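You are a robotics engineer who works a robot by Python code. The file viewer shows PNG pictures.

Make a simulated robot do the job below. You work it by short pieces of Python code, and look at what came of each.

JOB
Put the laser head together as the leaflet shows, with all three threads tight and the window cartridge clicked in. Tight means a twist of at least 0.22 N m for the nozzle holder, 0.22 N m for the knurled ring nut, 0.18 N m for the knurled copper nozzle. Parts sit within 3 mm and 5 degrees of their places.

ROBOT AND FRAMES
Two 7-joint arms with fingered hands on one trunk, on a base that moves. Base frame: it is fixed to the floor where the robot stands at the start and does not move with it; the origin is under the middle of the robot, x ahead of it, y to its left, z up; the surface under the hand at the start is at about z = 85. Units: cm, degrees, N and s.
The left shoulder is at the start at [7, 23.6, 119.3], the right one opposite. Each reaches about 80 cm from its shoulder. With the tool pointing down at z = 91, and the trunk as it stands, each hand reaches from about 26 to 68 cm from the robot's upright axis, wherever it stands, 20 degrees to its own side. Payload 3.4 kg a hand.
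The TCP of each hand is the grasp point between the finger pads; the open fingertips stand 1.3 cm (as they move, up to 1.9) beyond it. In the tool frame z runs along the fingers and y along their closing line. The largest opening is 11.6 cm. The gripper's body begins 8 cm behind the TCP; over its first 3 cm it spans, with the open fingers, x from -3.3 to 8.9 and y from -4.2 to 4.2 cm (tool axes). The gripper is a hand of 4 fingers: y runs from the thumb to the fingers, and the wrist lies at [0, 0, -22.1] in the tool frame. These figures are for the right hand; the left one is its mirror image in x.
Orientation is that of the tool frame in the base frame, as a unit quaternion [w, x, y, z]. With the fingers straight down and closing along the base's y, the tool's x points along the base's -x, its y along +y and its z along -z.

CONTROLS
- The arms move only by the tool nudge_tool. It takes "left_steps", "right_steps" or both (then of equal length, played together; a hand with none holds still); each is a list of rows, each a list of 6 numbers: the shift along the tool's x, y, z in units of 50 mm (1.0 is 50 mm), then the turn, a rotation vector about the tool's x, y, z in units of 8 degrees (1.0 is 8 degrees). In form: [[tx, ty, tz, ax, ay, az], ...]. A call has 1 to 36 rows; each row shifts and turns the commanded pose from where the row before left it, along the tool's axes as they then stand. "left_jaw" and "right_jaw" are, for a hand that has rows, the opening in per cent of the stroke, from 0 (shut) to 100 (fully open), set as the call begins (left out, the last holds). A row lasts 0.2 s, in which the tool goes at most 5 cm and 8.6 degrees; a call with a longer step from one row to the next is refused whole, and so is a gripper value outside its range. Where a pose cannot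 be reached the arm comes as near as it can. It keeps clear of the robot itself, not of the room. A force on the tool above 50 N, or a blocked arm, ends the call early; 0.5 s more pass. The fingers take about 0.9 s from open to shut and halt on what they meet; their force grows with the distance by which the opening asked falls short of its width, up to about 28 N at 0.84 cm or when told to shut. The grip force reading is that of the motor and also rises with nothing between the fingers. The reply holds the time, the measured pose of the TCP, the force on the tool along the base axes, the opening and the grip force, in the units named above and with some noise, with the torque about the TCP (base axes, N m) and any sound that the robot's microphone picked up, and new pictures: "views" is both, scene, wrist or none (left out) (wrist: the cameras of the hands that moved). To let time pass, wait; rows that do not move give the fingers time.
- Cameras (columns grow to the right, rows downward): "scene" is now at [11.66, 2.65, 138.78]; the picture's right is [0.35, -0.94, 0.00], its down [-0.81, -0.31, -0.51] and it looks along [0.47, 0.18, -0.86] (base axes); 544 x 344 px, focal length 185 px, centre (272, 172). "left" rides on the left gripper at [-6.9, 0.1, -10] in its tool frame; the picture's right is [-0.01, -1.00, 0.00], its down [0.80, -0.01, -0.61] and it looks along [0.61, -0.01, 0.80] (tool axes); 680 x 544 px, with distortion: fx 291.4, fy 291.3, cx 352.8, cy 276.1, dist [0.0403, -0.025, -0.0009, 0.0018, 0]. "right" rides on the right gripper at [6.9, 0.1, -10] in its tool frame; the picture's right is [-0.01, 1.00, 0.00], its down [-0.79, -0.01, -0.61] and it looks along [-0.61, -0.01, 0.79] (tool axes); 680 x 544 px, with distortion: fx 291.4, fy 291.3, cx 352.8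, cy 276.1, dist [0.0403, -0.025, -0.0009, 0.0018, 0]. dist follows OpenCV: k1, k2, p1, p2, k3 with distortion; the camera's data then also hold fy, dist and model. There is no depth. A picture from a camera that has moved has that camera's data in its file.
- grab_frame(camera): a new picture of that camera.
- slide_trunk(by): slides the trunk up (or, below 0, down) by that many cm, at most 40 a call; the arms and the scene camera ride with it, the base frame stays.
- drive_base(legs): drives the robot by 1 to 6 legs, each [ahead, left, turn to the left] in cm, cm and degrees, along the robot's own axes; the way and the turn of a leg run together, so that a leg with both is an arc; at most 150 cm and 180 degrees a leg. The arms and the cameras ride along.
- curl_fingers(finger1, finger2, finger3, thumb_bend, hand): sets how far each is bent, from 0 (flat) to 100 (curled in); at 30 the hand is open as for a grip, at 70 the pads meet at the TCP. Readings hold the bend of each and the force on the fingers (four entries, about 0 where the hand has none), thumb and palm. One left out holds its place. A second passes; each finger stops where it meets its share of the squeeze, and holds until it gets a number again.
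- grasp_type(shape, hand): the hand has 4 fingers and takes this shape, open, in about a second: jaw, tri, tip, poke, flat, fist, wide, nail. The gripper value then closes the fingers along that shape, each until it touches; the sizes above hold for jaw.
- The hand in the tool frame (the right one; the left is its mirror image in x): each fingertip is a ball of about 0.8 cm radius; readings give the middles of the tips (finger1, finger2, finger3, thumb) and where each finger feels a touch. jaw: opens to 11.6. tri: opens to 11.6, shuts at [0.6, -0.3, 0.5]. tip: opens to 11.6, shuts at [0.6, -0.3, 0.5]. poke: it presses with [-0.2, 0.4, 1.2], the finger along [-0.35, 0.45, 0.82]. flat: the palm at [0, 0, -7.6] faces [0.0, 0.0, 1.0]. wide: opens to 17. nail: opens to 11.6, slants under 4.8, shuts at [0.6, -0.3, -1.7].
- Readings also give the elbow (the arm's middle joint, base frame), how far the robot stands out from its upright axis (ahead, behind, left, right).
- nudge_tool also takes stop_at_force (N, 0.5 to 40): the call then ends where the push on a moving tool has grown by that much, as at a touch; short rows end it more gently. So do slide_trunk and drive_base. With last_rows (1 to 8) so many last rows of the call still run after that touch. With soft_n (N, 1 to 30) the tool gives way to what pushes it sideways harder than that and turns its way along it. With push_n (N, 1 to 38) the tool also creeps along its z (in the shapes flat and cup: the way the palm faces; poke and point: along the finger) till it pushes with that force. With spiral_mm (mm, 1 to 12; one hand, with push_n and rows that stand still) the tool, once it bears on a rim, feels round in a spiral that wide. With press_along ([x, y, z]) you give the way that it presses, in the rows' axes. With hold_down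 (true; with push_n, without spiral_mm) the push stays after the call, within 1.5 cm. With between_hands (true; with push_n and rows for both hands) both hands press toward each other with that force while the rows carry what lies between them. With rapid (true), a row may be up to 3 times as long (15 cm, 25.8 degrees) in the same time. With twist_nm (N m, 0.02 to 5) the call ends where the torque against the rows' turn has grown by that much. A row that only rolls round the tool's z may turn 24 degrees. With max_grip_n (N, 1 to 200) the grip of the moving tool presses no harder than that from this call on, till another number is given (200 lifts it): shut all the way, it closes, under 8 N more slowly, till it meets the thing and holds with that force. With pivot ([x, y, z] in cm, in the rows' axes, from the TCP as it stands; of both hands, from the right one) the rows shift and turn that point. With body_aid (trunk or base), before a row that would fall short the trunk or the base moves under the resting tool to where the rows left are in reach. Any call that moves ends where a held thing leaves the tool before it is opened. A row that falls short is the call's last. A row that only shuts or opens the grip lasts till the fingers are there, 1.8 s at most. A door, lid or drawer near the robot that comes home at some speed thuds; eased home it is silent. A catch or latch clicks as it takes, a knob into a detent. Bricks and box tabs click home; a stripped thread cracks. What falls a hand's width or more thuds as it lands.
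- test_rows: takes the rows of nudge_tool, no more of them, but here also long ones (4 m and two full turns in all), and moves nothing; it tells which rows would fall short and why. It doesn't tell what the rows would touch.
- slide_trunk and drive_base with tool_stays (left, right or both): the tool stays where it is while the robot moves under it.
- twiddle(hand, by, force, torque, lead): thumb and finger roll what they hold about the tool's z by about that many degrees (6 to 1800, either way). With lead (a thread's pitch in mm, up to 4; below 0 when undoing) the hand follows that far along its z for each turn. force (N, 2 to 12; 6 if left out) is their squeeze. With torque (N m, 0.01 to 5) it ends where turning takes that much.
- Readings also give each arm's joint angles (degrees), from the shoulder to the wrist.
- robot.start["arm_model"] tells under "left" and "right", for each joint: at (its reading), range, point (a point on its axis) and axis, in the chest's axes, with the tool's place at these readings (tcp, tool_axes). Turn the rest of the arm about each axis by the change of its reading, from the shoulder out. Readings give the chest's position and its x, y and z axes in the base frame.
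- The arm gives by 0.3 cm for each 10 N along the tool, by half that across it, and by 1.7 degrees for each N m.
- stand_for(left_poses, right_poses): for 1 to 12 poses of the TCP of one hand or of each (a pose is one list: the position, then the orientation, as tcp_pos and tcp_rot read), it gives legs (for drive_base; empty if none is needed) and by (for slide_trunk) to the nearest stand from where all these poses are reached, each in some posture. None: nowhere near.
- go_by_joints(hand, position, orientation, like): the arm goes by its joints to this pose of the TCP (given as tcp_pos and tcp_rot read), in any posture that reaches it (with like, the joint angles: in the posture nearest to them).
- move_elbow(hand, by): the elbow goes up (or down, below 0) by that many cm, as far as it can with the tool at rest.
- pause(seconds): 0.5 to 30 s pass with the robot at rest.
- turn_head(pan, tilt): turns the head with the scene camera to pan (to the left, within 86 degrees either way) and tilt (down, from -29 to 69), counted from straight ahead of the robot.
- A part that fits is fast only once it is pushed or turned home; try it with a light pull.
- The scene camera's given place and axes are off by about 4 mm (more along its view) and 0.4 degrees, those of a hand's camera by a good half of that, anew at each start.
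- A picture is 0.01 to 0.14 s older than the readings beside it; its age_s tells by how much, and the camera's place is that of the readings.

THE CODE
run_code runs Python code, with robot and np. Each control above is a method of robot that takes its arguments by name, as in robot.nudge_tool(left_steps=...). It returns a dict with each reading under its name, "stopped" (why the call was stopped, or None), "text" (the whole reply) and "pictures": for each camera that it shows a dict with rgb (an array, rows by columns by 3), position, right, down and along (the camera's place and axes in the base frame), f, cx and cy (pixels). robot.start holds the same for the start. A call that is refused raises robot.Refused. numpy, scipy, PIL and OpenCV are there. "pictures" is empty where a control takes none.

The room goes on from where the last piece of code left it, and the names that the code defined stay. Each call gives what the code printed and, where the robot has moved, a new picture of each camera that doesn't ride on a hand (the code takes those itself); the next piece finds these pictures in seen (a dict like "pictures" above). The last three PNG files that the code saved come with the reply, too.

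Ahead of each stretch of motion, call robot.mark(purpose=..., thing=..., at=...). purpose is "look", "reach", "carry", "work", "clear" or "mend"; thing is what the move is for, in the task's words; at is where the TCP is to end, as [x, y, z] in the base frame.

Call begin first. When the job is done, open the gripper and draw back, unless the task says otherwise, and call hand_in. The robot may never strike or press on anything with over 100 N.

Request:
begin()

```text
The code runs in /workdir/runs/start0.
clock: 0.0
left_tcp_pos: [34.45, 43.56, 114.39]
left_tcp_rot: [0.0, 0.0, 1.0, 0.0]
left_ft_force: [-0.5, 0.5, -0.8]
left_moment: [0.0, -0.01, -0.01]
left_finger_gap: 11.58
left_grip_force: 0.1
left_shape: jaw
left_bend: [30.0, 30.0, 30.0, 30.0]
left_finger forces: [0.1, 0.1, 0.1, 0.0, 0.0, 0.0]
left_fingertips: [[-1.88, 6.58, 0.45], [1.92, 6.57, 0.51], [1.84, -6.58, 0.54], [-1.93, -6.63, 0.51]]
left_joint angles: [24.9, 115.8, -8.2, 110.2, -61.5, 98.2, -75.1]
left_elbow: [4.84, 48.47, 130.7]
right_tcp_pos: [47.27, 4.06, 120.15]
right_tcp_rot: [-0.001, 0.0, 1.0, 0.0]
right_ft_force: [-0.7, 0.2, -0.4]
right_moment: [0.02, 0.0, -0.03]
right_finger_gap: 11.59
right_grip_force: 0.1
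right_shape: jaw
right_bend: [30.0, 30.0, 30.0, 30.0]
right_finger forces: [0.0, 0.1, 0.0, 0.1, 0.1, 0.1]
right_fingertips: [[1.86, 6.62, 0.49], [-1.95, 6.58, 0.53], [-1.96, -6.49, 0.51], [1.88, -6.6, 0.57]]
right_joint angles: [125.0, -2.0, -99.0, 55.4, -55.4, 101.7, 148.2]
right_elbow: [29.57, -19.78, 134.72]
trunk travel left (down, up): [-70.0, 24.0]
robot x, y, heading: [0.38, -0.12, -0.1]
stands out: [52.2, 26.3, 55.6, 28.8]
chest position: [0.24, 0.16, 119.38]
chest axes: [[1.0, 0.0, -0.0022], [0.0, 1.0, -0.0017], [0.0022, 0.0017, 1.0]]
head pan, tilt: [20.7, 59.3]
at 0 s; pictures: scene
```

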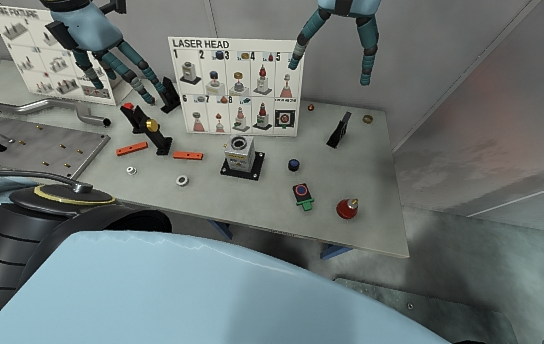

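```python
from PIL import Image
import cv2, json
print(robot.start.keys())
print(json.dumps(robot.start['arm_model'])[:3000])
def save(p,name,scale=1,crop=None):
    im=Image.fromarray(p['rgb'])
    if crop: im=im.crop(crop)
    if scale!=1: im=im.resize((int(im.width*scale),int(im.height*scale)),Image.LANCZOS)
    im.save(name)
P={}
for c in ['scene','left','right']:
    r=robot.grab_frame(camera=c)
    print(r['text'][:600])
    P[c]=r['pictures'][c]
    print({k:v for k,v in P[c].items() if k!='rgb'})
save(P['scene'],'s.png',4,(150,20,420,260))
save(P['left'],'l.png',1.5)
save(P['right'],'r.png',1.5)
```

```text
dict_keys(['stopped', 'text', 'clock', 'left_tcp_pos', 'left_tcp_rot', 'left_ft_force', 'left_moment', 'left_finger_gap', 'left_grip_force', 'left_shape', 'left_bend', 'left_finger forces', 'left_fingertips', 'left_joint angles', 'left_elbow', 'right_tcp_pos', 'right_tcp_rot', 'right_ft_force', 'right_moment', 'right_finger_gap', 'right_grip_force', 'right_shape', 'right_bend', 'right_finger forces', 'right_fingertips', 'right_joint angles', 'right_elbow', 'trunk travel left (down, up)', 'robot x, y, heading', 'stands out', 'chest position', 'chest axes', 'head pan, tilt', 'pictures', 'arm_model'])
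{"left": {"at": [24.88, 115.8, -8.22, 110.2, -61.47, 98.18, -75.13], "range": [[-66.0, 170.0], [-23.0, 147.0], [-147.0, 147.0], [2.0, 144.0], [-164.0, 164.0], [-115.0, 115.0], [-172.0, 172.0]], "point": [[6.74, 16.71, 0.05], [6.74, 23.4, 0.06], [5.23, 30.78, 3.31], [4.44, 48.18, 11.76], [14.17, 48.21, 14.55], [33.91, 42.99, 17.57], [33.94, 43.01, 12.07]], "axis": [[0.0, -1.0, -0.0017], [0.9063, -0.0007, 0.4226], [0.184, -0.8996, -0.3961], [0.2469, 0.4323, -0.8673], [-0.9564, 0.2527, -0.1463], [0.2549, 0.967, 0.0039], [-0.0049, -0.0027, 1.0]], "slides": [false, false, false, false, false, false, false], "tcp": [34.02, 43.05, -4.57], "tool_axes": [[-1.0, -0.0017, -0.0049], [-0.0017, 1.0, 0.0027], [0.0049, 0.0027, -1.0]]}, "right": {"at": [125.05, -1.98, -99.0, 55.41, -55.4, 101.72, 148.23], "range": [[-66.0, 170.0], [-23.0, 147.0], [-147.0, 147.0], [2.0, 144.0], [-164.0, 164.0], [-115.0, 115.0], [-172.0, 172.0]], "point": [[6.74, -17.13, -0.01], [6.74, -23.82, -0.02], [13.45, -23.54, 4.71], [29.26, -20.07, 15.31], [36.09, -13.52, 18.91], [46.72, 3.65, 23.18], [46.74, 3.66, 17.68]], "axis": [[0.0, -1.0, -0.0017], [0.576, 0.0014, -0.8174], [0.817, 0.0336, 0.5757], [-0.5733, 0.155, 0.8045], [0.515, 0.8319, 0.2068], [-0.8501, 0.5266, -0.0014], [0.0032, 0.0024, -1.0]], "slides": [false, false, false, false, false, false, false], "tcp": [46.79, 3.71, 1.04], "tool_axes": [[-1.0, 0.0001, -0.0032], [0.0001, 1.0, 0.0024], [0.0032, 0.0024, -1.0]]}}
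taken
{'position': array([ 11.66,   2.65, 138.78]), 'right': array([ 3.540e-01, -9.352e-01,  9.000e-04]), 'down': array([-0.8056, -0.3054, -0.5076]), 'along': array([ 0.475 ,  0.179 , -0.8616]), 'f': 185.3, 'cx': 272.0, 'cy': 172.0, 'age_s': 0.043}
taken
{'position': array([ 41.47,  43.66, 124.53]), 'right': array([ 1.110e-02, -9.999e-01, -2.000e-04]), 'down': array([-0.7952, -0.009 ,  0.6063]), 'along': array([-0.6063, -0.0066, -0.7952]), 'f': 291.4, 'cx': 352.8, 'cy': 276.1, 'fy': 291.3, 'dist': array([ 0.0403, -0.025 , -0.0009,  0.0018,  0.    ]), 'model': 'radial', 'age_s': 0.021}
taken
{'position': array([ 40.39,   4.14, 130.28]), 'right': array([ 9.4e-03,  1.0e+00, -8.0e-04]), 'down': array([ 0.7947, -0.0069,  0.607 ]), 'along': array([ 0.607 , -0.0063, -0.7947]), 'f': 291.4, 'cx': 352.8, 'cy': 276.1, 'fy': 291.3, 'dist': array([ 0.0403, -0.025 , -0.0009,  0.0018,  0.    ]), 'model': 'radial', 'age_s': 0.023}
at 0 s; pictures: s.png, l.png, r.png
```

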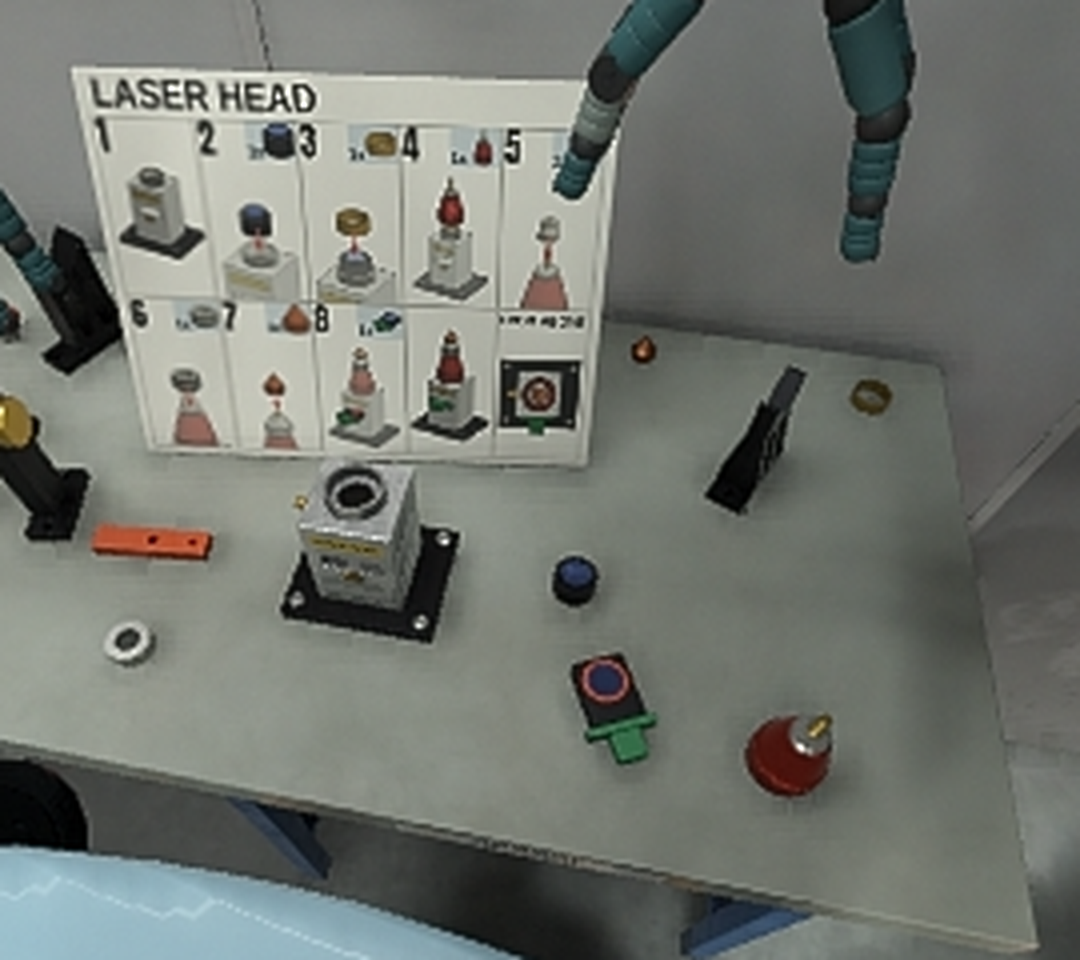

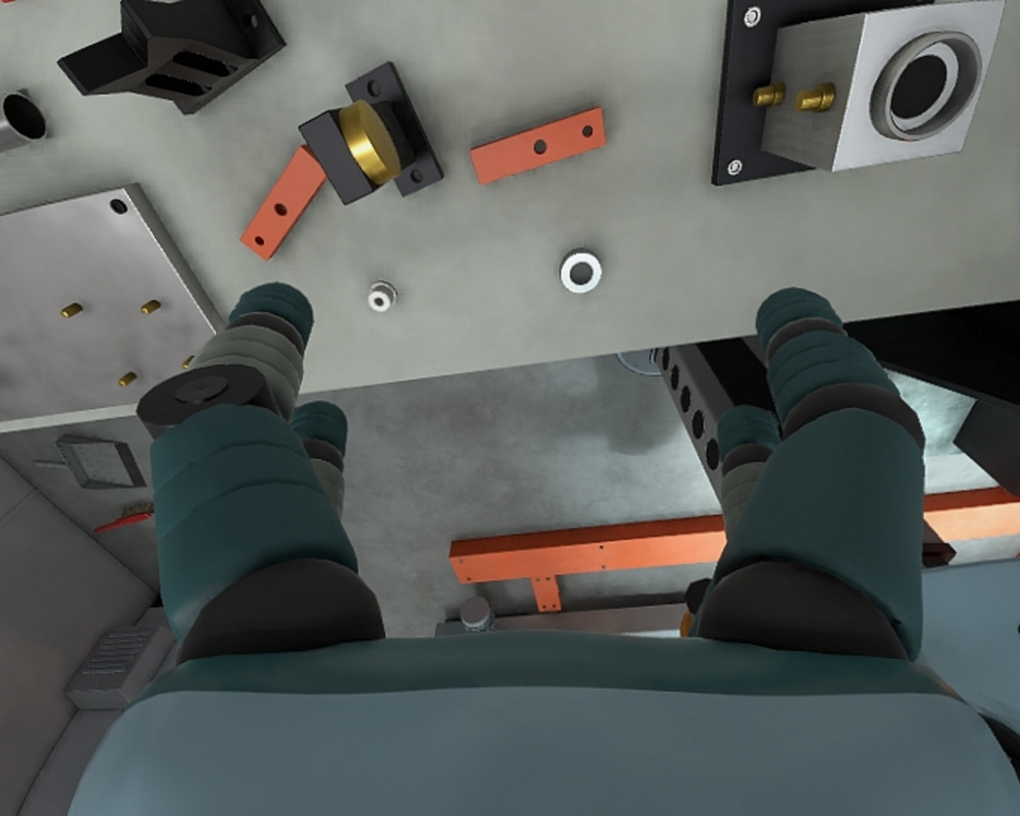

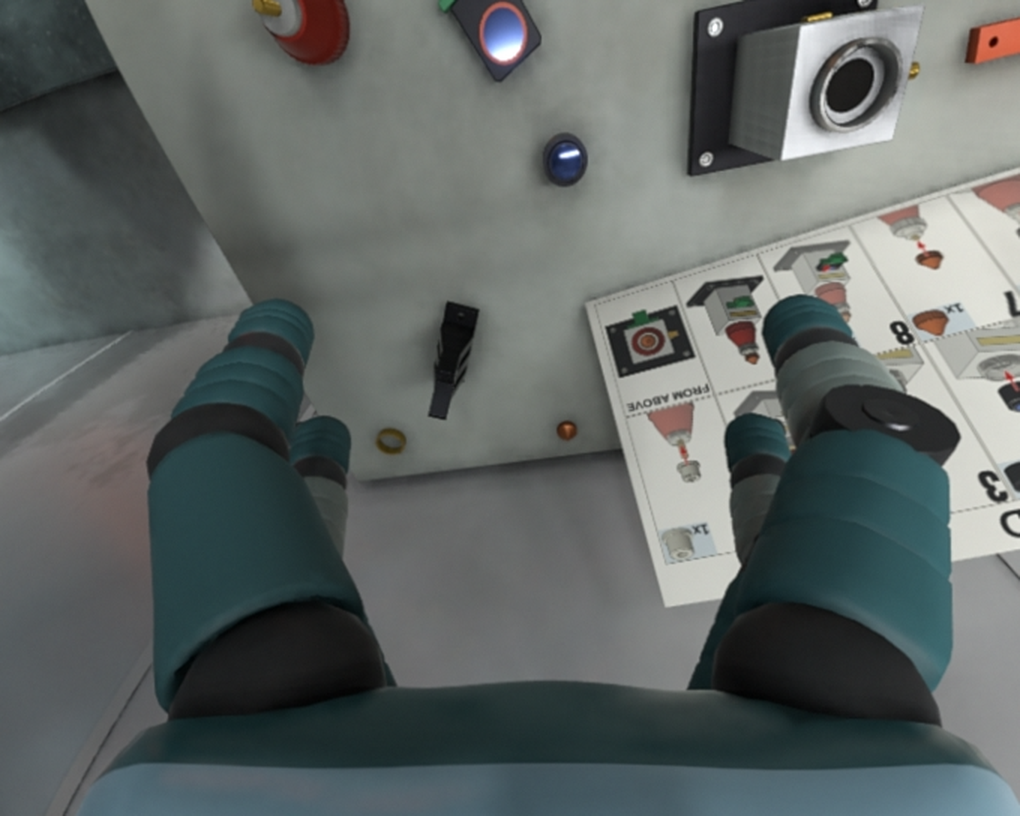

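```python
def avg(c,n=6):
    ims=[]
    for i in range(n):
        p=robot.grab_frame(camera=c)['pictures'][c]
        ims.append(p['rgb'].astype(np.float32))
    q=dict(p); q['rgb']=np.clip(np.mean(ims,0)+.5,0,255).astype(np.uint8)
    return q
S0=avg('scene',10); L0=avg('left',6); R0=avg('right',6)
save(S0,'s.png',8,(165,32,310,142))
im=Image.fromarray(R0['rgb']).crop((380,100,680,420)).rotate(180).resize((1200,1280),Image.LANCZOS); im.save('r.png')
save(S0,'s2.png',6,(210,95,385,230))
```

```text
at 0 s; pictures: s.png, r.png, s2.png
```

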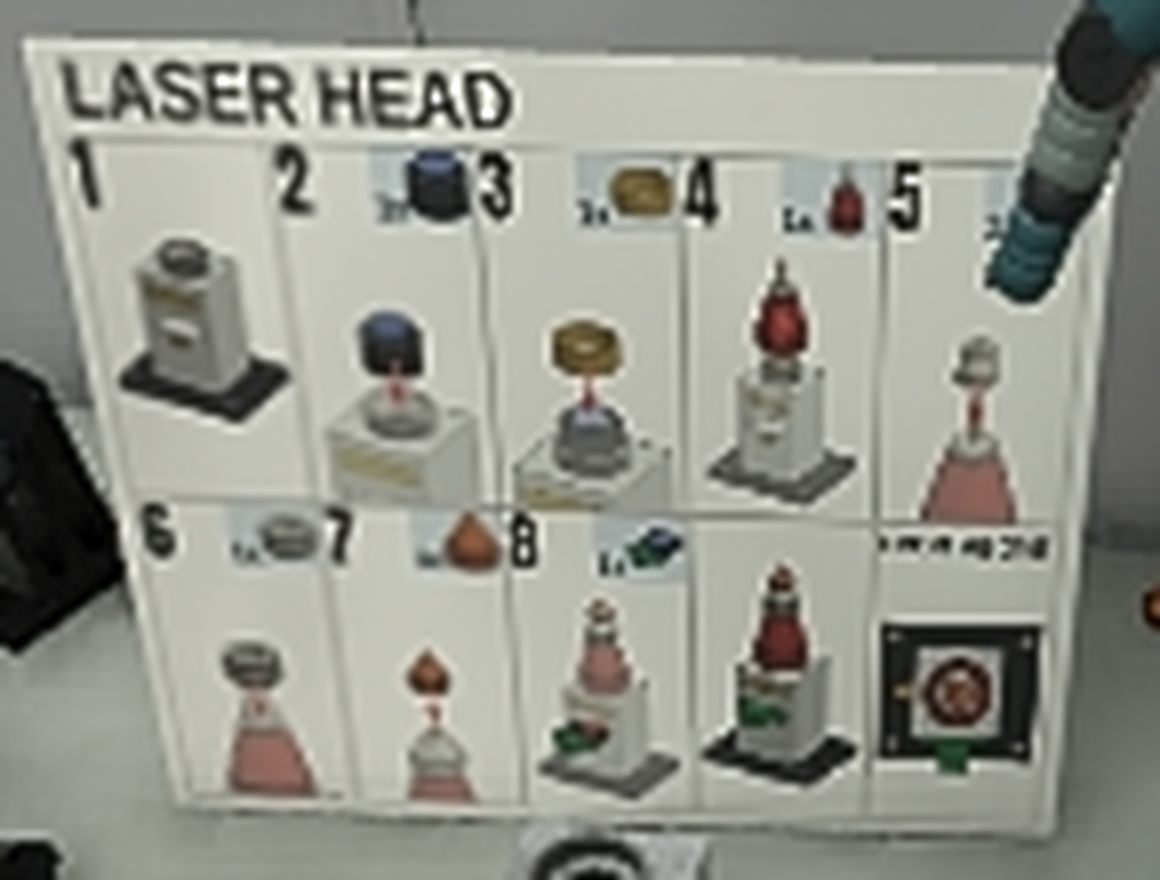

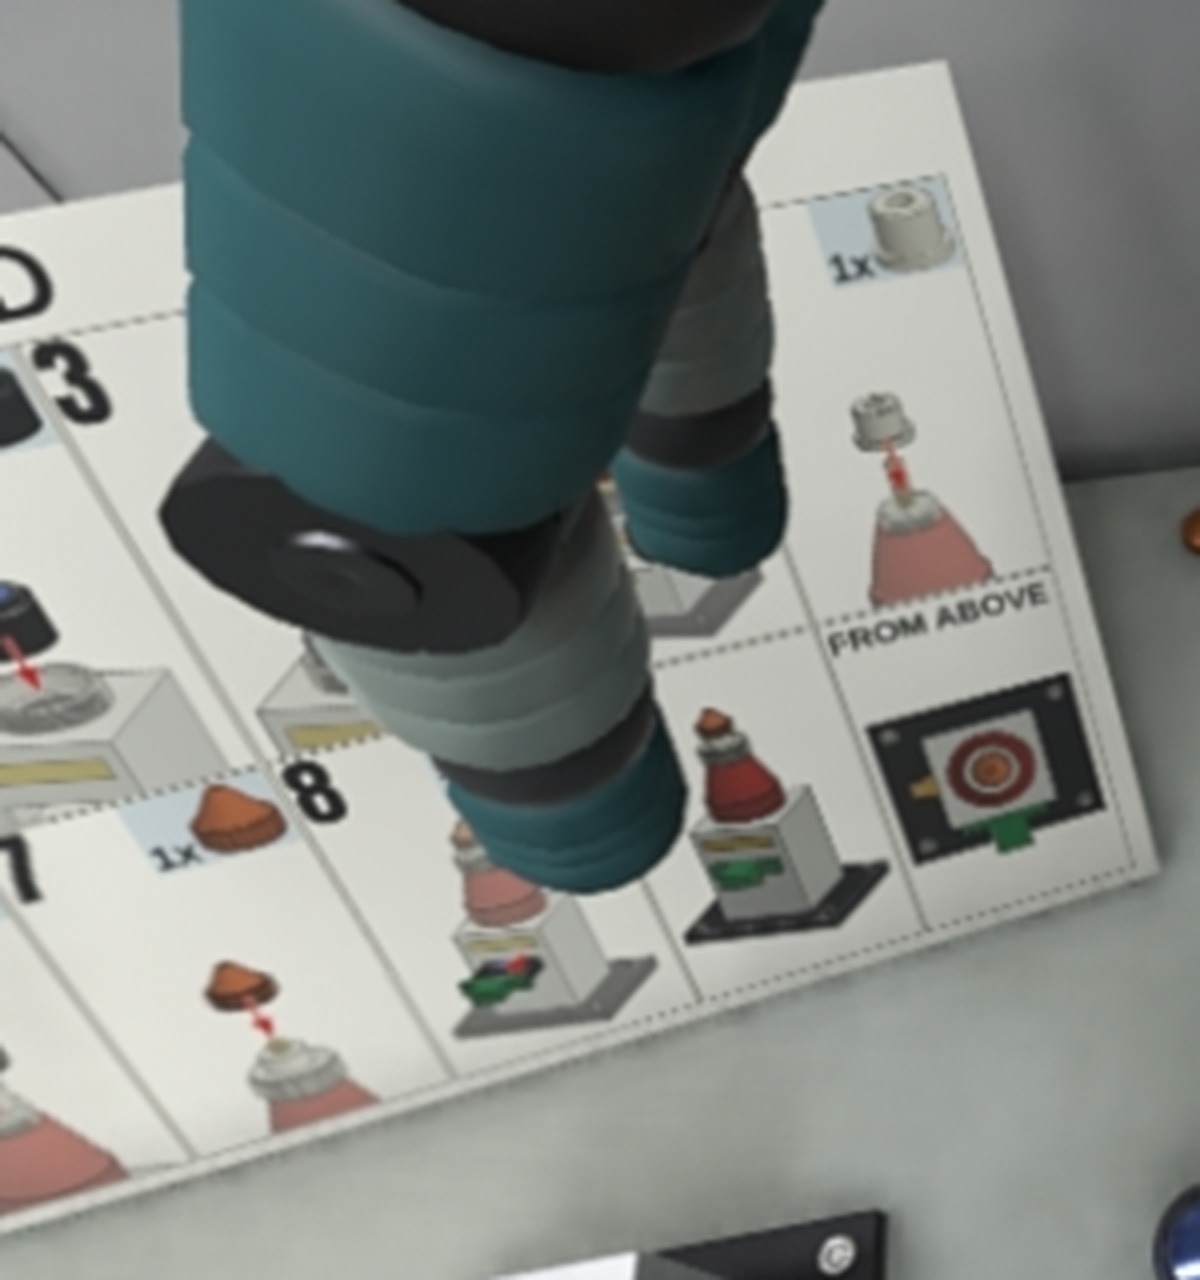

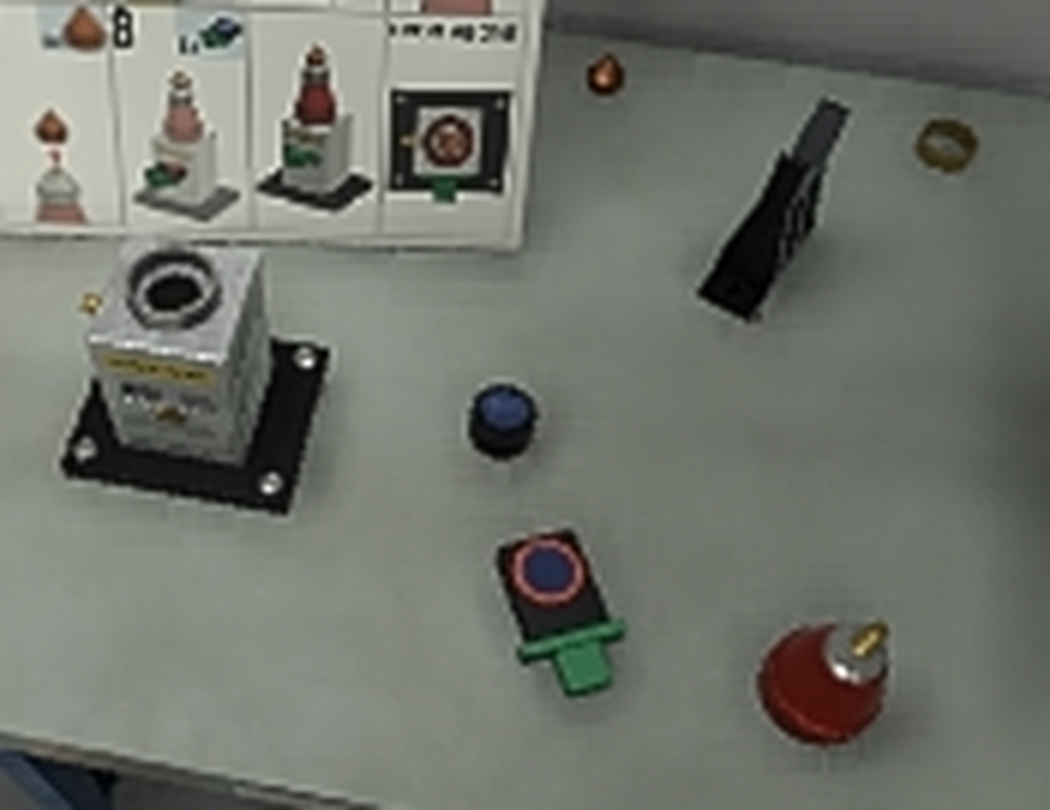

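```python
from scipy.spatial.transform import Rotation as Rot
np.set_printoptions(precision=2,suppress=True,linewidth=160)
def Kd(p):
    K=np.array([[p['f'],0,p['cx']],[0,p.get('fy',p['f']),p['cy']],[0,0,1.]])
    d=np.array(p.get('dist',np.zeros(5)),float)
    return K,d
def Rc(p):
    M=np.array([p['right'],p['down'],p['along']],float).T
    u,s,vt=np.linalg.svd(M); return u@vt
def ray(p,u,v):
    K,d=Kd(p)
    n=cv2.undistortPointsIter(np.array([[[u,v]]],float),K,d,None,None,(3,50,1e-9))[0,0]
    w=Rc(p)@np.array([n[0],n[1],1.]); return np.array(p['position'],float),w/np.linalg.norm(w)
def onz(p,u,v,z):
    o,w=ray(p,u,v); return o+w*(z-o[2])/w[2]
def proj(p,X):
    X=np.atleast_2d(np.array(X,float)); K,d=Kd(p)
    Xc=(X-np.array(p['position']))@Rc(p)
    uv,_=cv2.projectPoints(Xc,np.zeros(3),np.zeros(3),K,d); return uv[:,0]
def tri(obs):
    A=np.zeros((3,3));b=np.zeros(3)
    for p,u,v in obs:
        o,w=ray(p,u,v); M=np.eye(3)-np.outer(w,w); A+=M;b+=M@o
    X=np.linalg.solve(A,b)
    return X,[proj(p,X)[0]-[u,v] for p,u,v in obs]
from PIL import ImageDraw
def zoom(p,box,s,name=None,grid=10,pts=None,lines=None,gamma=1):
    x0,y0,x1,y1=box
    a=p['rgb']
    if gamma!=1: a=(255*(a/255.)**gamma).astype(np.uint8)
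    im=Image.fromarray(a).crop(box).resize(((x1-x0)*s,(y1-y0)*s),Image.BICUBIC)
    d=ImageDraw.Draw(im)
    T=lambda u,v:((u-x0+.5)*s,(v-y0+.5)*s)
    if grid:
        for x in range(-(-x0//grid)*grid,x1,grid):
            d.line([(T(x,0)[0],0),(T(x,0)[0],7)],fill=(255,255,0)); d.text((T(x,0)[0]+2,7),str(x),fill=(255,255,0))
            for y in range(-(-y0//grid)*grid,y1,grid):
                a,b=T(x,y); d.rectangle([a-.5,b-.5,a+.5,b+.5],fill=(255,0,255))
        for y in range(-(-y0//grid)*grid,y1,grid):
            d.line([(0,T(0,y)[1]),(7,T(0,y)[1])],fill=(255,255,0)); d.text((8,T(0,y)[1]-5),str(y),fill=(255,255,0))
    if pts is not None:
        for u,v in pts:
            a,b=T(u,v); d.ellipse([a-2,b-2,a+2,b+2],outline=(0,255,0))
    if lines is not None:
        for L in lines:
            d.line([T(u,v) for u,v in L],fill=(0,255,0))
    if name: im.save(name)
    return im
zoom(R0,(450,0,630,130),6,'a.png')
zoom(L0,(465,0,680,135),5,'b.png')
zoom(S0,(215,125,275,185),16,'c.png')
```

```text
at 0 s; pictures: a.png, b.png, c.png
```

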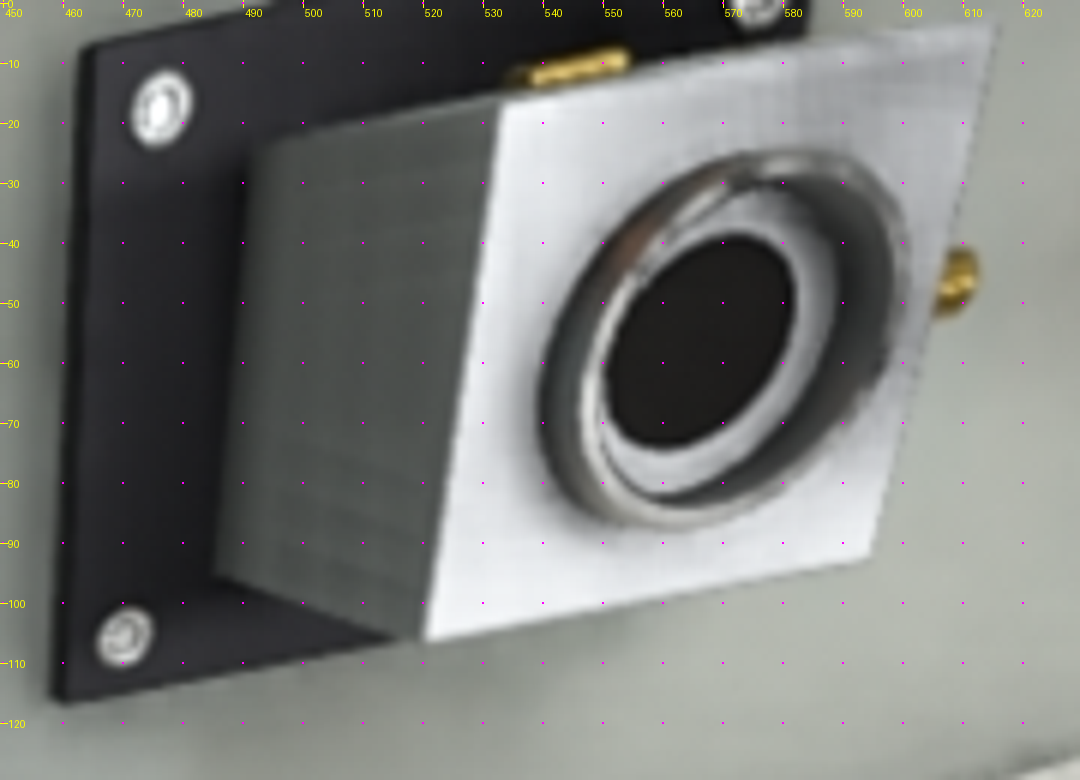

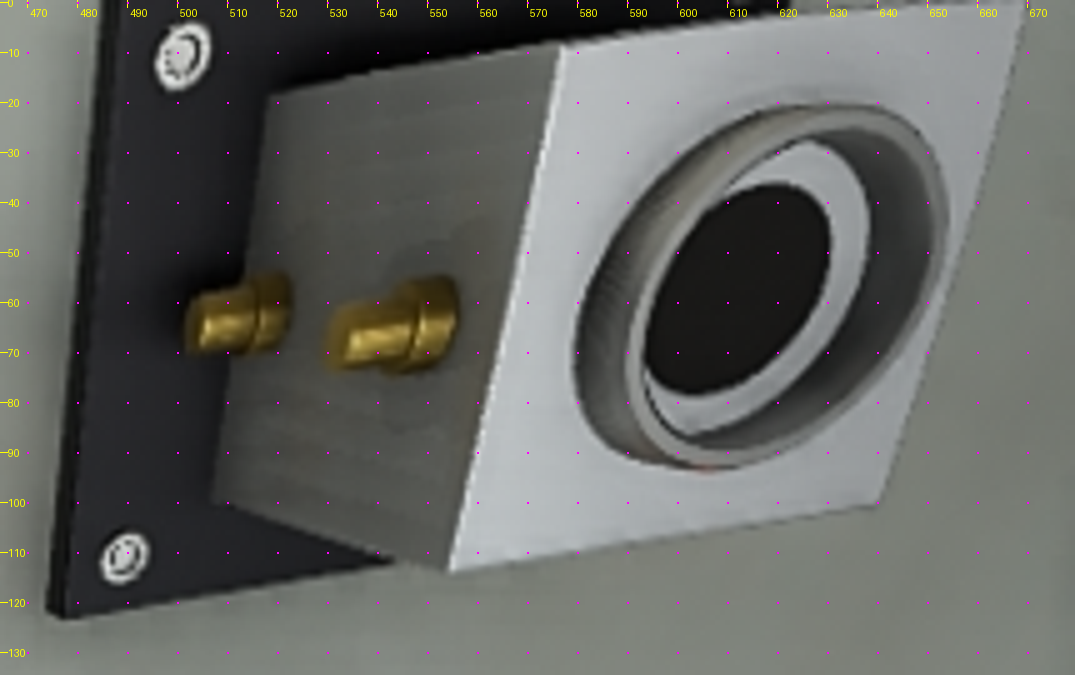

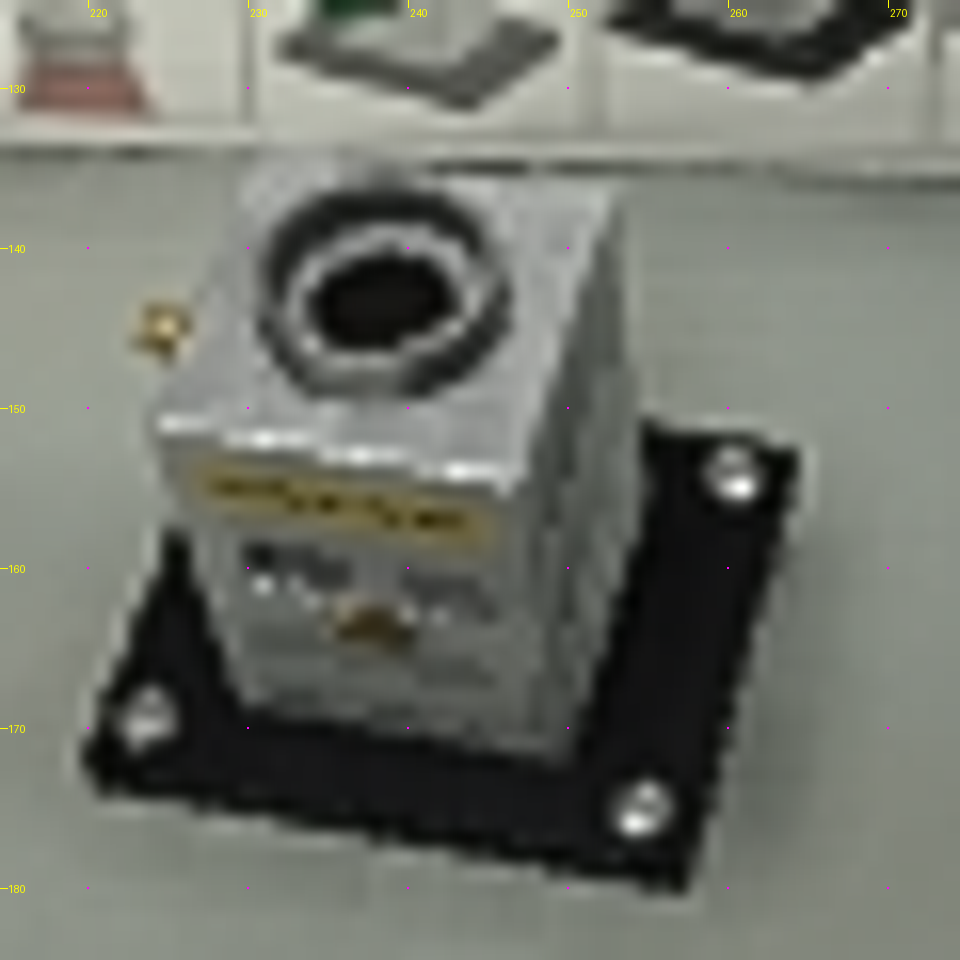

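```python
C={}
C['nr']=[(R0,532.8,16.5),(L0,640.3,100.5),(S0,246.5,154.3)]
C['fr']=[(R0,520.2,106.3),(L0,669.5,-2),(S0,253.3,136.3)]
C['fl']=[(R0,594.5,92),(L0,576.5,8.5),(S0,230,134)]
C['nl']=[(R0,616,3.5),(L0,554.3,113.8),(S0,224.3,151)]
C['hole']=[(R0,566,56.3),(L0,611.5,57),(S0,238.3,143.3)]
C['rim']=[(R0,573.5,55.5),(L0,621.7,57)]
C['s_nr']=[(R0,476.5,17.5),(S0,254.7,175)]
C['s_fr']=[(R0,470.3,105.5),(S0,260.3,154.2)]
C['s_nl']=[(R0,575.5,-1),(L0,489.5,111),(S0,223.7,169.2)]
for k,o in C.items():
    X,e=tri(o); print(k,X,np.array(e).ravel(), tri(o[:2])[0])
im=Image.new('RGB',(1200,1000))
im.paste(zoom(R0,(155,0,245,55),6),(0,0))
im.paste(zoom(R0,(285,0,395,130),6),(540,0))
im.paste(zoom(R0,(240,275,280,310),8),(0,340))
im.paste(zoom(R0,(360,270,395,300),8),(0,640))
im.save('a.png')
im=Image.new('RGB',(1100,500))
im.paste(zoom(L0,(232,178,277,220),12),(0,0))
im.paste(zoom(L0,(365,160,410,202),12),(550,0))
im.save('b.png')
im=Image.new('RGB',(1200,1000))
im.paste(zoom(S0,(280,150,370,225),10),(0,0))
im.paste(zoom(S0,(300,95,380,130),7),(0,755))
im.paste(zoom(S0,(120,160,200,195),7),(570,755))
im.save('c.png')
```

```text
nr [38.24 19.97 96.13] [ 3.05 -0.29 -3.37  2.31  1.38 -0.16] [38.34 19.73 96.08]
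fr [45.1  21.06 96.05] [ 1.33 -0.27 -2.52  1.82  0.77 -0.29] [45.18 20.93 96.07]
fl [43.8  27.99 95.99] [ 2.13 -1.99 -6.13  4.63  1.6  -0.96] [44.01 27.75 96.16]
nl [37.16 26.69 96.07] [ 0.12 -1.09 -2.81  1.9   0.71 -0.62] [37.29 26.61 96.23]
hole [41.07 23.96 96.13] [ 2.15 -0.3  -4.07  3.25  1.24 -0.37] [41.19 23.76 96.15]
rim [41.17 23.76 97.26] [-0.76  2.13 -1.09  2.49] [41.17 23.76 97.26]
s_nr [37.68 18.28 85.93] [ 2.19 -0.01  0.64  0.33] [37.68 18.28 85.93]
s_fr [46.42 19.9  85.37] [2.38 0.14 0.75 0.41] [46.42 19.9  85.37]
s_nl [36.02 28.41 86.64] [ 2.   -1.28 -2.2   1.57  1.25 -0.31] [36.16 28.22 86.66]
at 0 s; pictures: a.png, b.png, c.png
```

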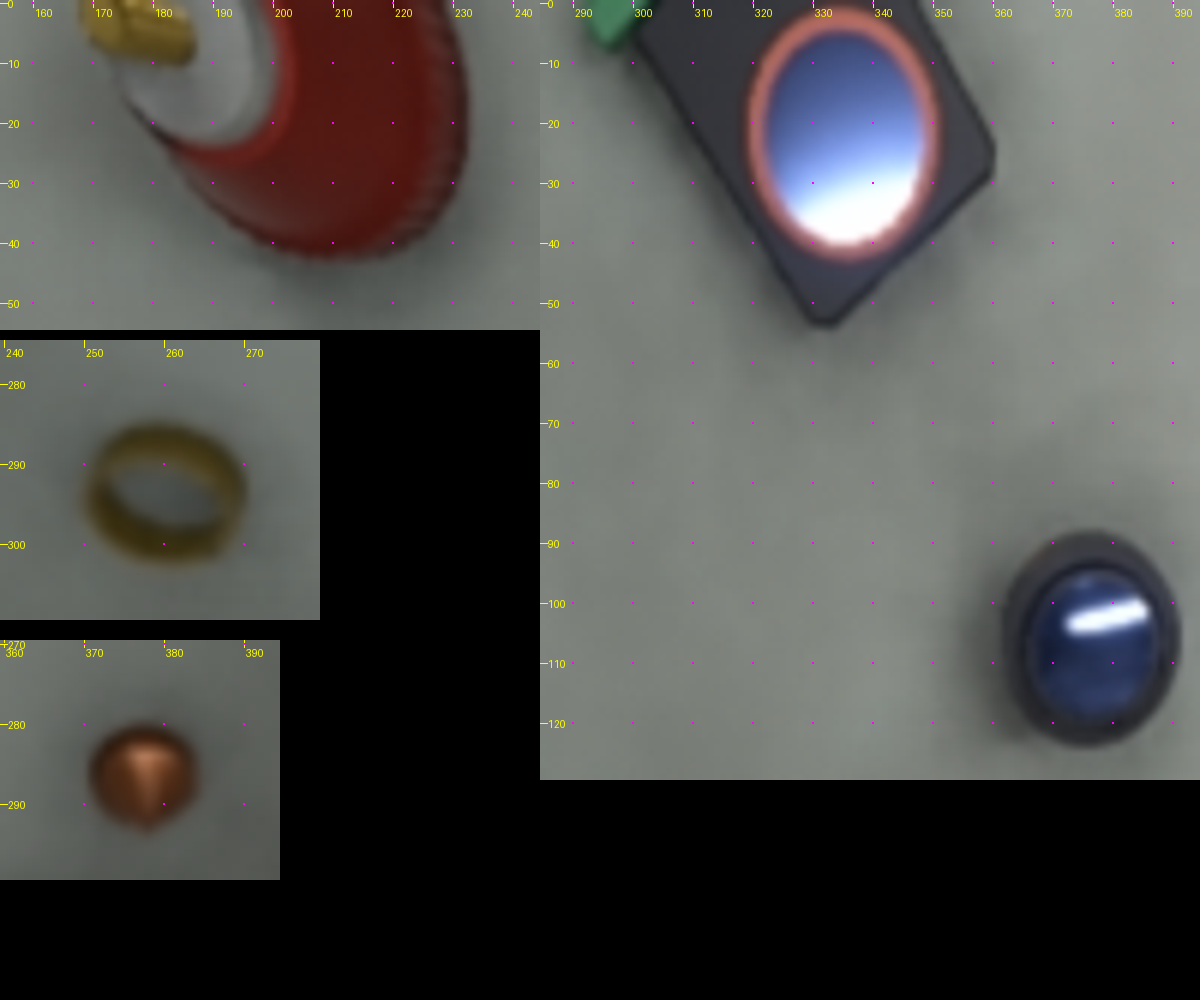

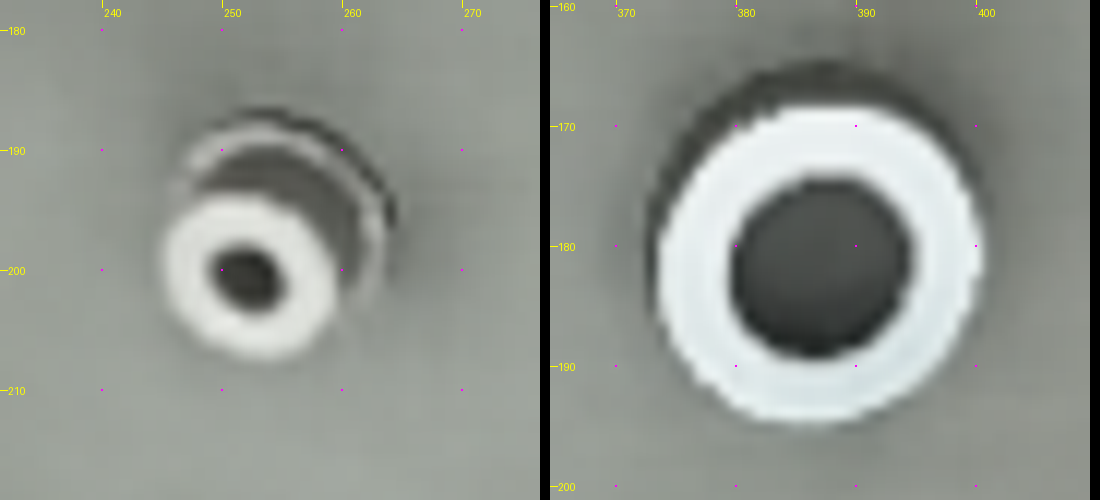

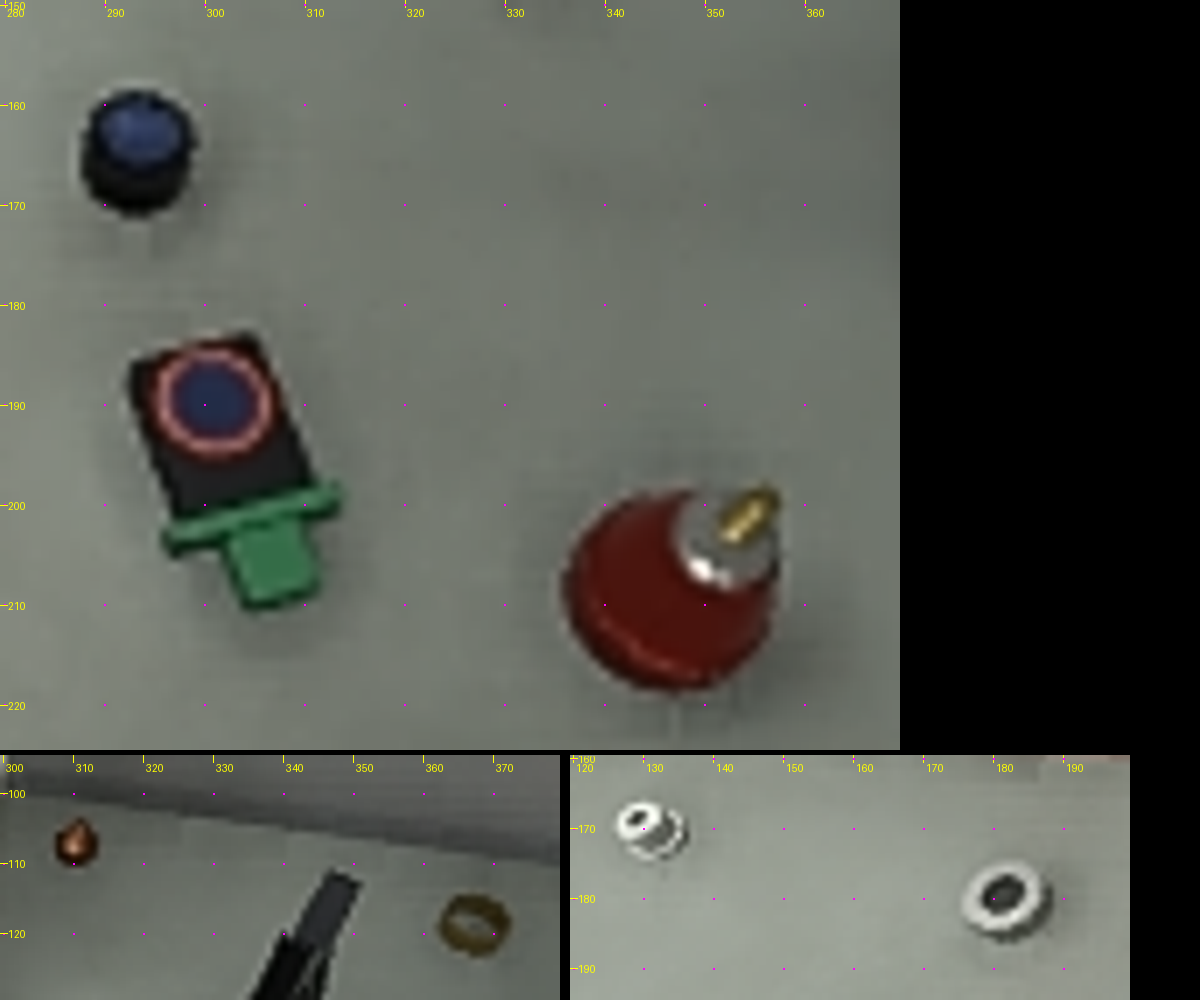

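```python
D={}
D['lens_top']=[(R0,376.5,107),(S0,293.5,162.7)]
D['win']=[(R0,335,21.5),(S0,301,189.4)]
D['ring']=[(R0,260.2,293.7),(S0,367.3,118.7)]
D['noz']=[(R0,377.3,286.3),(S0,310.3,107.3)]
D['noz_tip']=[(R0,378,292.7),(S0,311,103.6)]
D['cer_top']=[(L0,252.2,200.6),(S0,129.2,168.7)]
D['nut_top']=[(L0,387,181.6),(S0,181.3,179.4)]
D['stem_top']=[(R0,171,0),(S0,356,199)]
D['stem_base']=[(R0,183.5,6.5),(S0,352.7,202.5)]
D['cart_fr']=[(R0,332,54),(S0,305,182.8)]
D['cart_fl']=[(R0,360.5,27),(S0,292.2,186)]
D['bracket_top']=[(R0,292,277),(S0,348.8,112)]
D['bracket_foot']=[(R0,308,203),(S0,331,145.5)]
D['leaf_br']=[(R0,390,201),(S0,297,136)]
D['leaf_tr']=[(R0,443,404),(S0,307,41)]
for k,o in D.items():
    X,e=tri(o); print(k,X,np.array(e).ravel())
for n,u,v in [('table near right corner',409,257),('far right',385,112),('near edge',230,222),('near edge',150,205),('leaf bl',187,132),('cart grn L',296,203.5),('cart grn R',313.5,199),('tab',308,210),('holder base',346.3,208.7)]:
    print(n,onz(S0,u,v,85))
print(robot.start['text'])
```

```text
lens_top [46.12  7.52 87.03] [ 3.48 -0.28  1.29  0.37]
win [37.84  2.48 86.54] [ 3.5  -0.47  1.26  0.29]
ring [ 77.58 -13.81  86.36] [ 3.55 -2.32  2.18 -0.81]
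noz [78.92  9.49 83.33] [ 3.12 -0.18  1.46  0.31]
noz_tip [79.18  9.54 85.07] [ 3.28 -0.19  1.53  0.32]
cer_top [25.06 57.43 86.75] [-1.7   2.18  1.44 -0.07]
nut_top [27.84 39.28 86.65] [-1.82  2.31  1.2  -0.4 ]
stem_top [ 36.52 -11.65  94.29] [ 5.82 -1.45  2.23 -0.05]
stem_base [ 36.74 -11.85  91.47] [ 5.55 -1.36  2.19 -0.01]
cart_fr [40.72  1.96 86.15] [ 3.13 -0.42  1.17  0.25]
cart_fl [38.31  5.39 85.86] [ 3.74 -0.43  1.32  0.36]
bracket_top [66.59 -4.67 95.72] [ 3.51 -1.54  1.81 -0.38]
bracket_foot [59.72 -2.94 85.05] [ 2.84 -0.7   1.36  0.02]
leaf_br [59.75 10.3  84.76] [ 1.8  -0.01  0.73  0.24]
leaf_tr [ 79.6   16.16 108.28] [-1.54 -1.53 -0.38 -0.82]
table near right corner [ 29.71 -29.44  85.  ]
far right [ 85.13 -19.93  85.  ]
near edge [21.21 19.26 85.  ]
near edge [17.22 44.45 85.  ]
leaf bl [46.44 50.82 85.  ]
cart grn L [33.44  2.99 85.  ]
cart grn R [36.78 -1.66 85.  ]
tab [32.75 -0.99 85.  ]
holder base [ 37.24 -11.69  85.  ]
clock: 0.0
left_tcp_pos: [34.45, 43.56, 114.39]
left_tcp_rot: [0.0, 0.0, 1.0, 0.0]
left_ft_force: [-0.5, 0.5, -0.8]
left_moment: [0.0, -0.01, -0.01]
left_finger_gap: 11.58
left_grip_force: 0.1
left_shape: jaw
left_bend: [30.0, 30.0, 30.0, 30.0]
left_finger forces: [0.1, 0.1, 0.1, 0.0, 0.0, 0.0]
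left_fingertips: [[-1.88, 6.58, 0.45], [1.92, 6.57, 0.51], [1.84, -6.58, 0.54], [-1.93, -6.63, 0.51]]
left_joint angles: [24.9, 115.8, -8.2, 110.2, -61.5, 98.2, -75.1]
left_elbow: [4.84, 48.47, 130.7]
right_tcp_pos: [47.27, 4.06, 120.15]
right_tcp_rot: [-0.001, 0.0, 1.0, 0.0]
right_ft_force: [-0.7, 0.2, -0.4]
right_moment: [0.02, 0.0, -0.03]
right_finger_gap: 11.59
right_grip_force: 0.1
right_shape: jaw
right_bend: [30.0, 30.0, 30.0, 30.0]
right_finger forces: [0.0, 0.1, 0.0, 0.1, 0.1, 0.1]
right_fingertips: [[1.86, 6.62, 0.49], [-1.95, 6.58, 0.53], [-1.96, -6.49, 0.51], [1.88, -6.6, 0.57]]
right_joint angles: [125.0, -2.0, -99.0, 55.4, -55.4, 101.7, 148.2]
right_elbow: [29.57, -19.78, 134.72]
trunk travel left (down, up): [-70.0, 24.0]
robot x, y, heading: [0.38, -0.12, -0.1]
stands out: [52.2, 26.3, 55.6, 28.8]
chest position: [0.24, 0.16, 119.38]
chest axes: [[1.0, 0.0, -0.0022], [0.0, 1.0, -0.0017], [0.0022, 0.0017, 1.0]]
head pan, tilt: [20.7, 59.3]
at 0 s; pictures: none, as the robot has not moved
```

```python
def fitcirc(p,pts,z):
    X=np.array([onz(p,u,v,z)[:2] for u,v in pts])
    A=np.c_[2*X,np.ones(len(X))]; s=np.linalg.lstsq(A,(X**2).sum(1),rcond=None)[0]
    r=np.sqrt(s[2]+s[0]**2+s[1]**2); return s[:2],2*r,np.linalg.norm(X-s[:2],axis=1)-r
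def circ(c,r,z,n=48):
    t=np.linspace(0,2*np.pi,n); return np.c_[c[0]+r*np.cos(t),c[1]+r*np.sin(t),np.full(n,z)]
f=lambda pts,x0,s:[(x0+a/s-.5,b/s-.5) for a,b in pts]
print('rim outer',fitcirc(L0,f([(948,220),(860,106),(710,468),(627,370),(700,210),(860,390)],465,5),97.26))
print('rim inner',fitcirc(L0,f([(932,220),(850,129),(715,448),(643,370),(720,205),(850,375)],465,5),97.26))
print('dark',fitcirc(L0,f([(832,250),(775,181),(695,395),(645,350),(790,345),(715,200)],465,5),96.15))
print('seat',fitcirc(L0,f([(871,230),(815,143),(690,433),(645,380),(800,370)],465,5),96.15))
print('collar base',fitcirc(L0,f([(573,370),(620,458),(600,250),(700,135)],465,5),96.15))
q=[0,0,1,0]
for name,kw in [('ring',dict(right_poses=[[77.6,-13.8,86.3]+q])),('noz',dict(right_poses=[[77.5,9.5,86.3]+q])),
   ('body R',dict(right_poses=[[41.2,23.8,99]+q,[41.2,23.8,112]+q])),
   ('body L',dict(left_poses=[[41.2,23.8,99]+q,[41.2,23.8,112]+q,[25.1,57.4,86.5]+q,[27.8,39.3,86.5]+q])),
   ('all R',dict(right_poses=[[41.2,23.8,99]+q,[41.2,23.8,112]+q,[77.6,-13.8,86.3]+q,[77.5,9.5,86.3]+q,[46.1,7.5,86.5]+q,[37.2,-11.7,86.5]+q]))]:
    try: print(name,robot.stand_for(**kw)['text'])
    except Exception as e: print(name,e)
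save(S0,'s.png',2.5)
```

```text
rim outer (array([41.24, 23.67]), np.float64(4.399496177112659), array([ 0.02,  0.08,  0.07,  0.04, -0.12, -0.09]))
rim inner (array([41.26, 23.71]), np.float64(3.8981042792183103), array([ 0.07,  0.04,  0.06,  0.05, -0.1 , -0.13]))
dark (array([41.27, 23.71]), np.float64(2.7606159670857133), array([-0.02, -0.01,  0.02, -0.03,  0.02,  0.03]))
seat (array([41.29, 23.51]), np.float64(3.542534485917516), array([-0.04,  0.07,  0.16, -0.14, -0.07]))
collar base (array([41.27, 23.69]), np.float64(4.810485227145691), array([-0.02,  0.01,  0.02, -0.01]))
ring legs: [[22.5, 0.0, 0.0], [0.0, 0.0, 15.0]]
by: 0.0
noz legs: [[22.5, 7.5, 0.0], [0.0, 0.0, 30.0]]
by: 0.0
body R legs: [[7.5, 15.0, 0.0]]
by: 0.0
body L legs: []
by: 0.0
all R legs: [[22.5, 7.5, 0.0], [0.0, 0.0, 30.0]]
by: 20.0
at 0 s; pictures: scene, s.png
```

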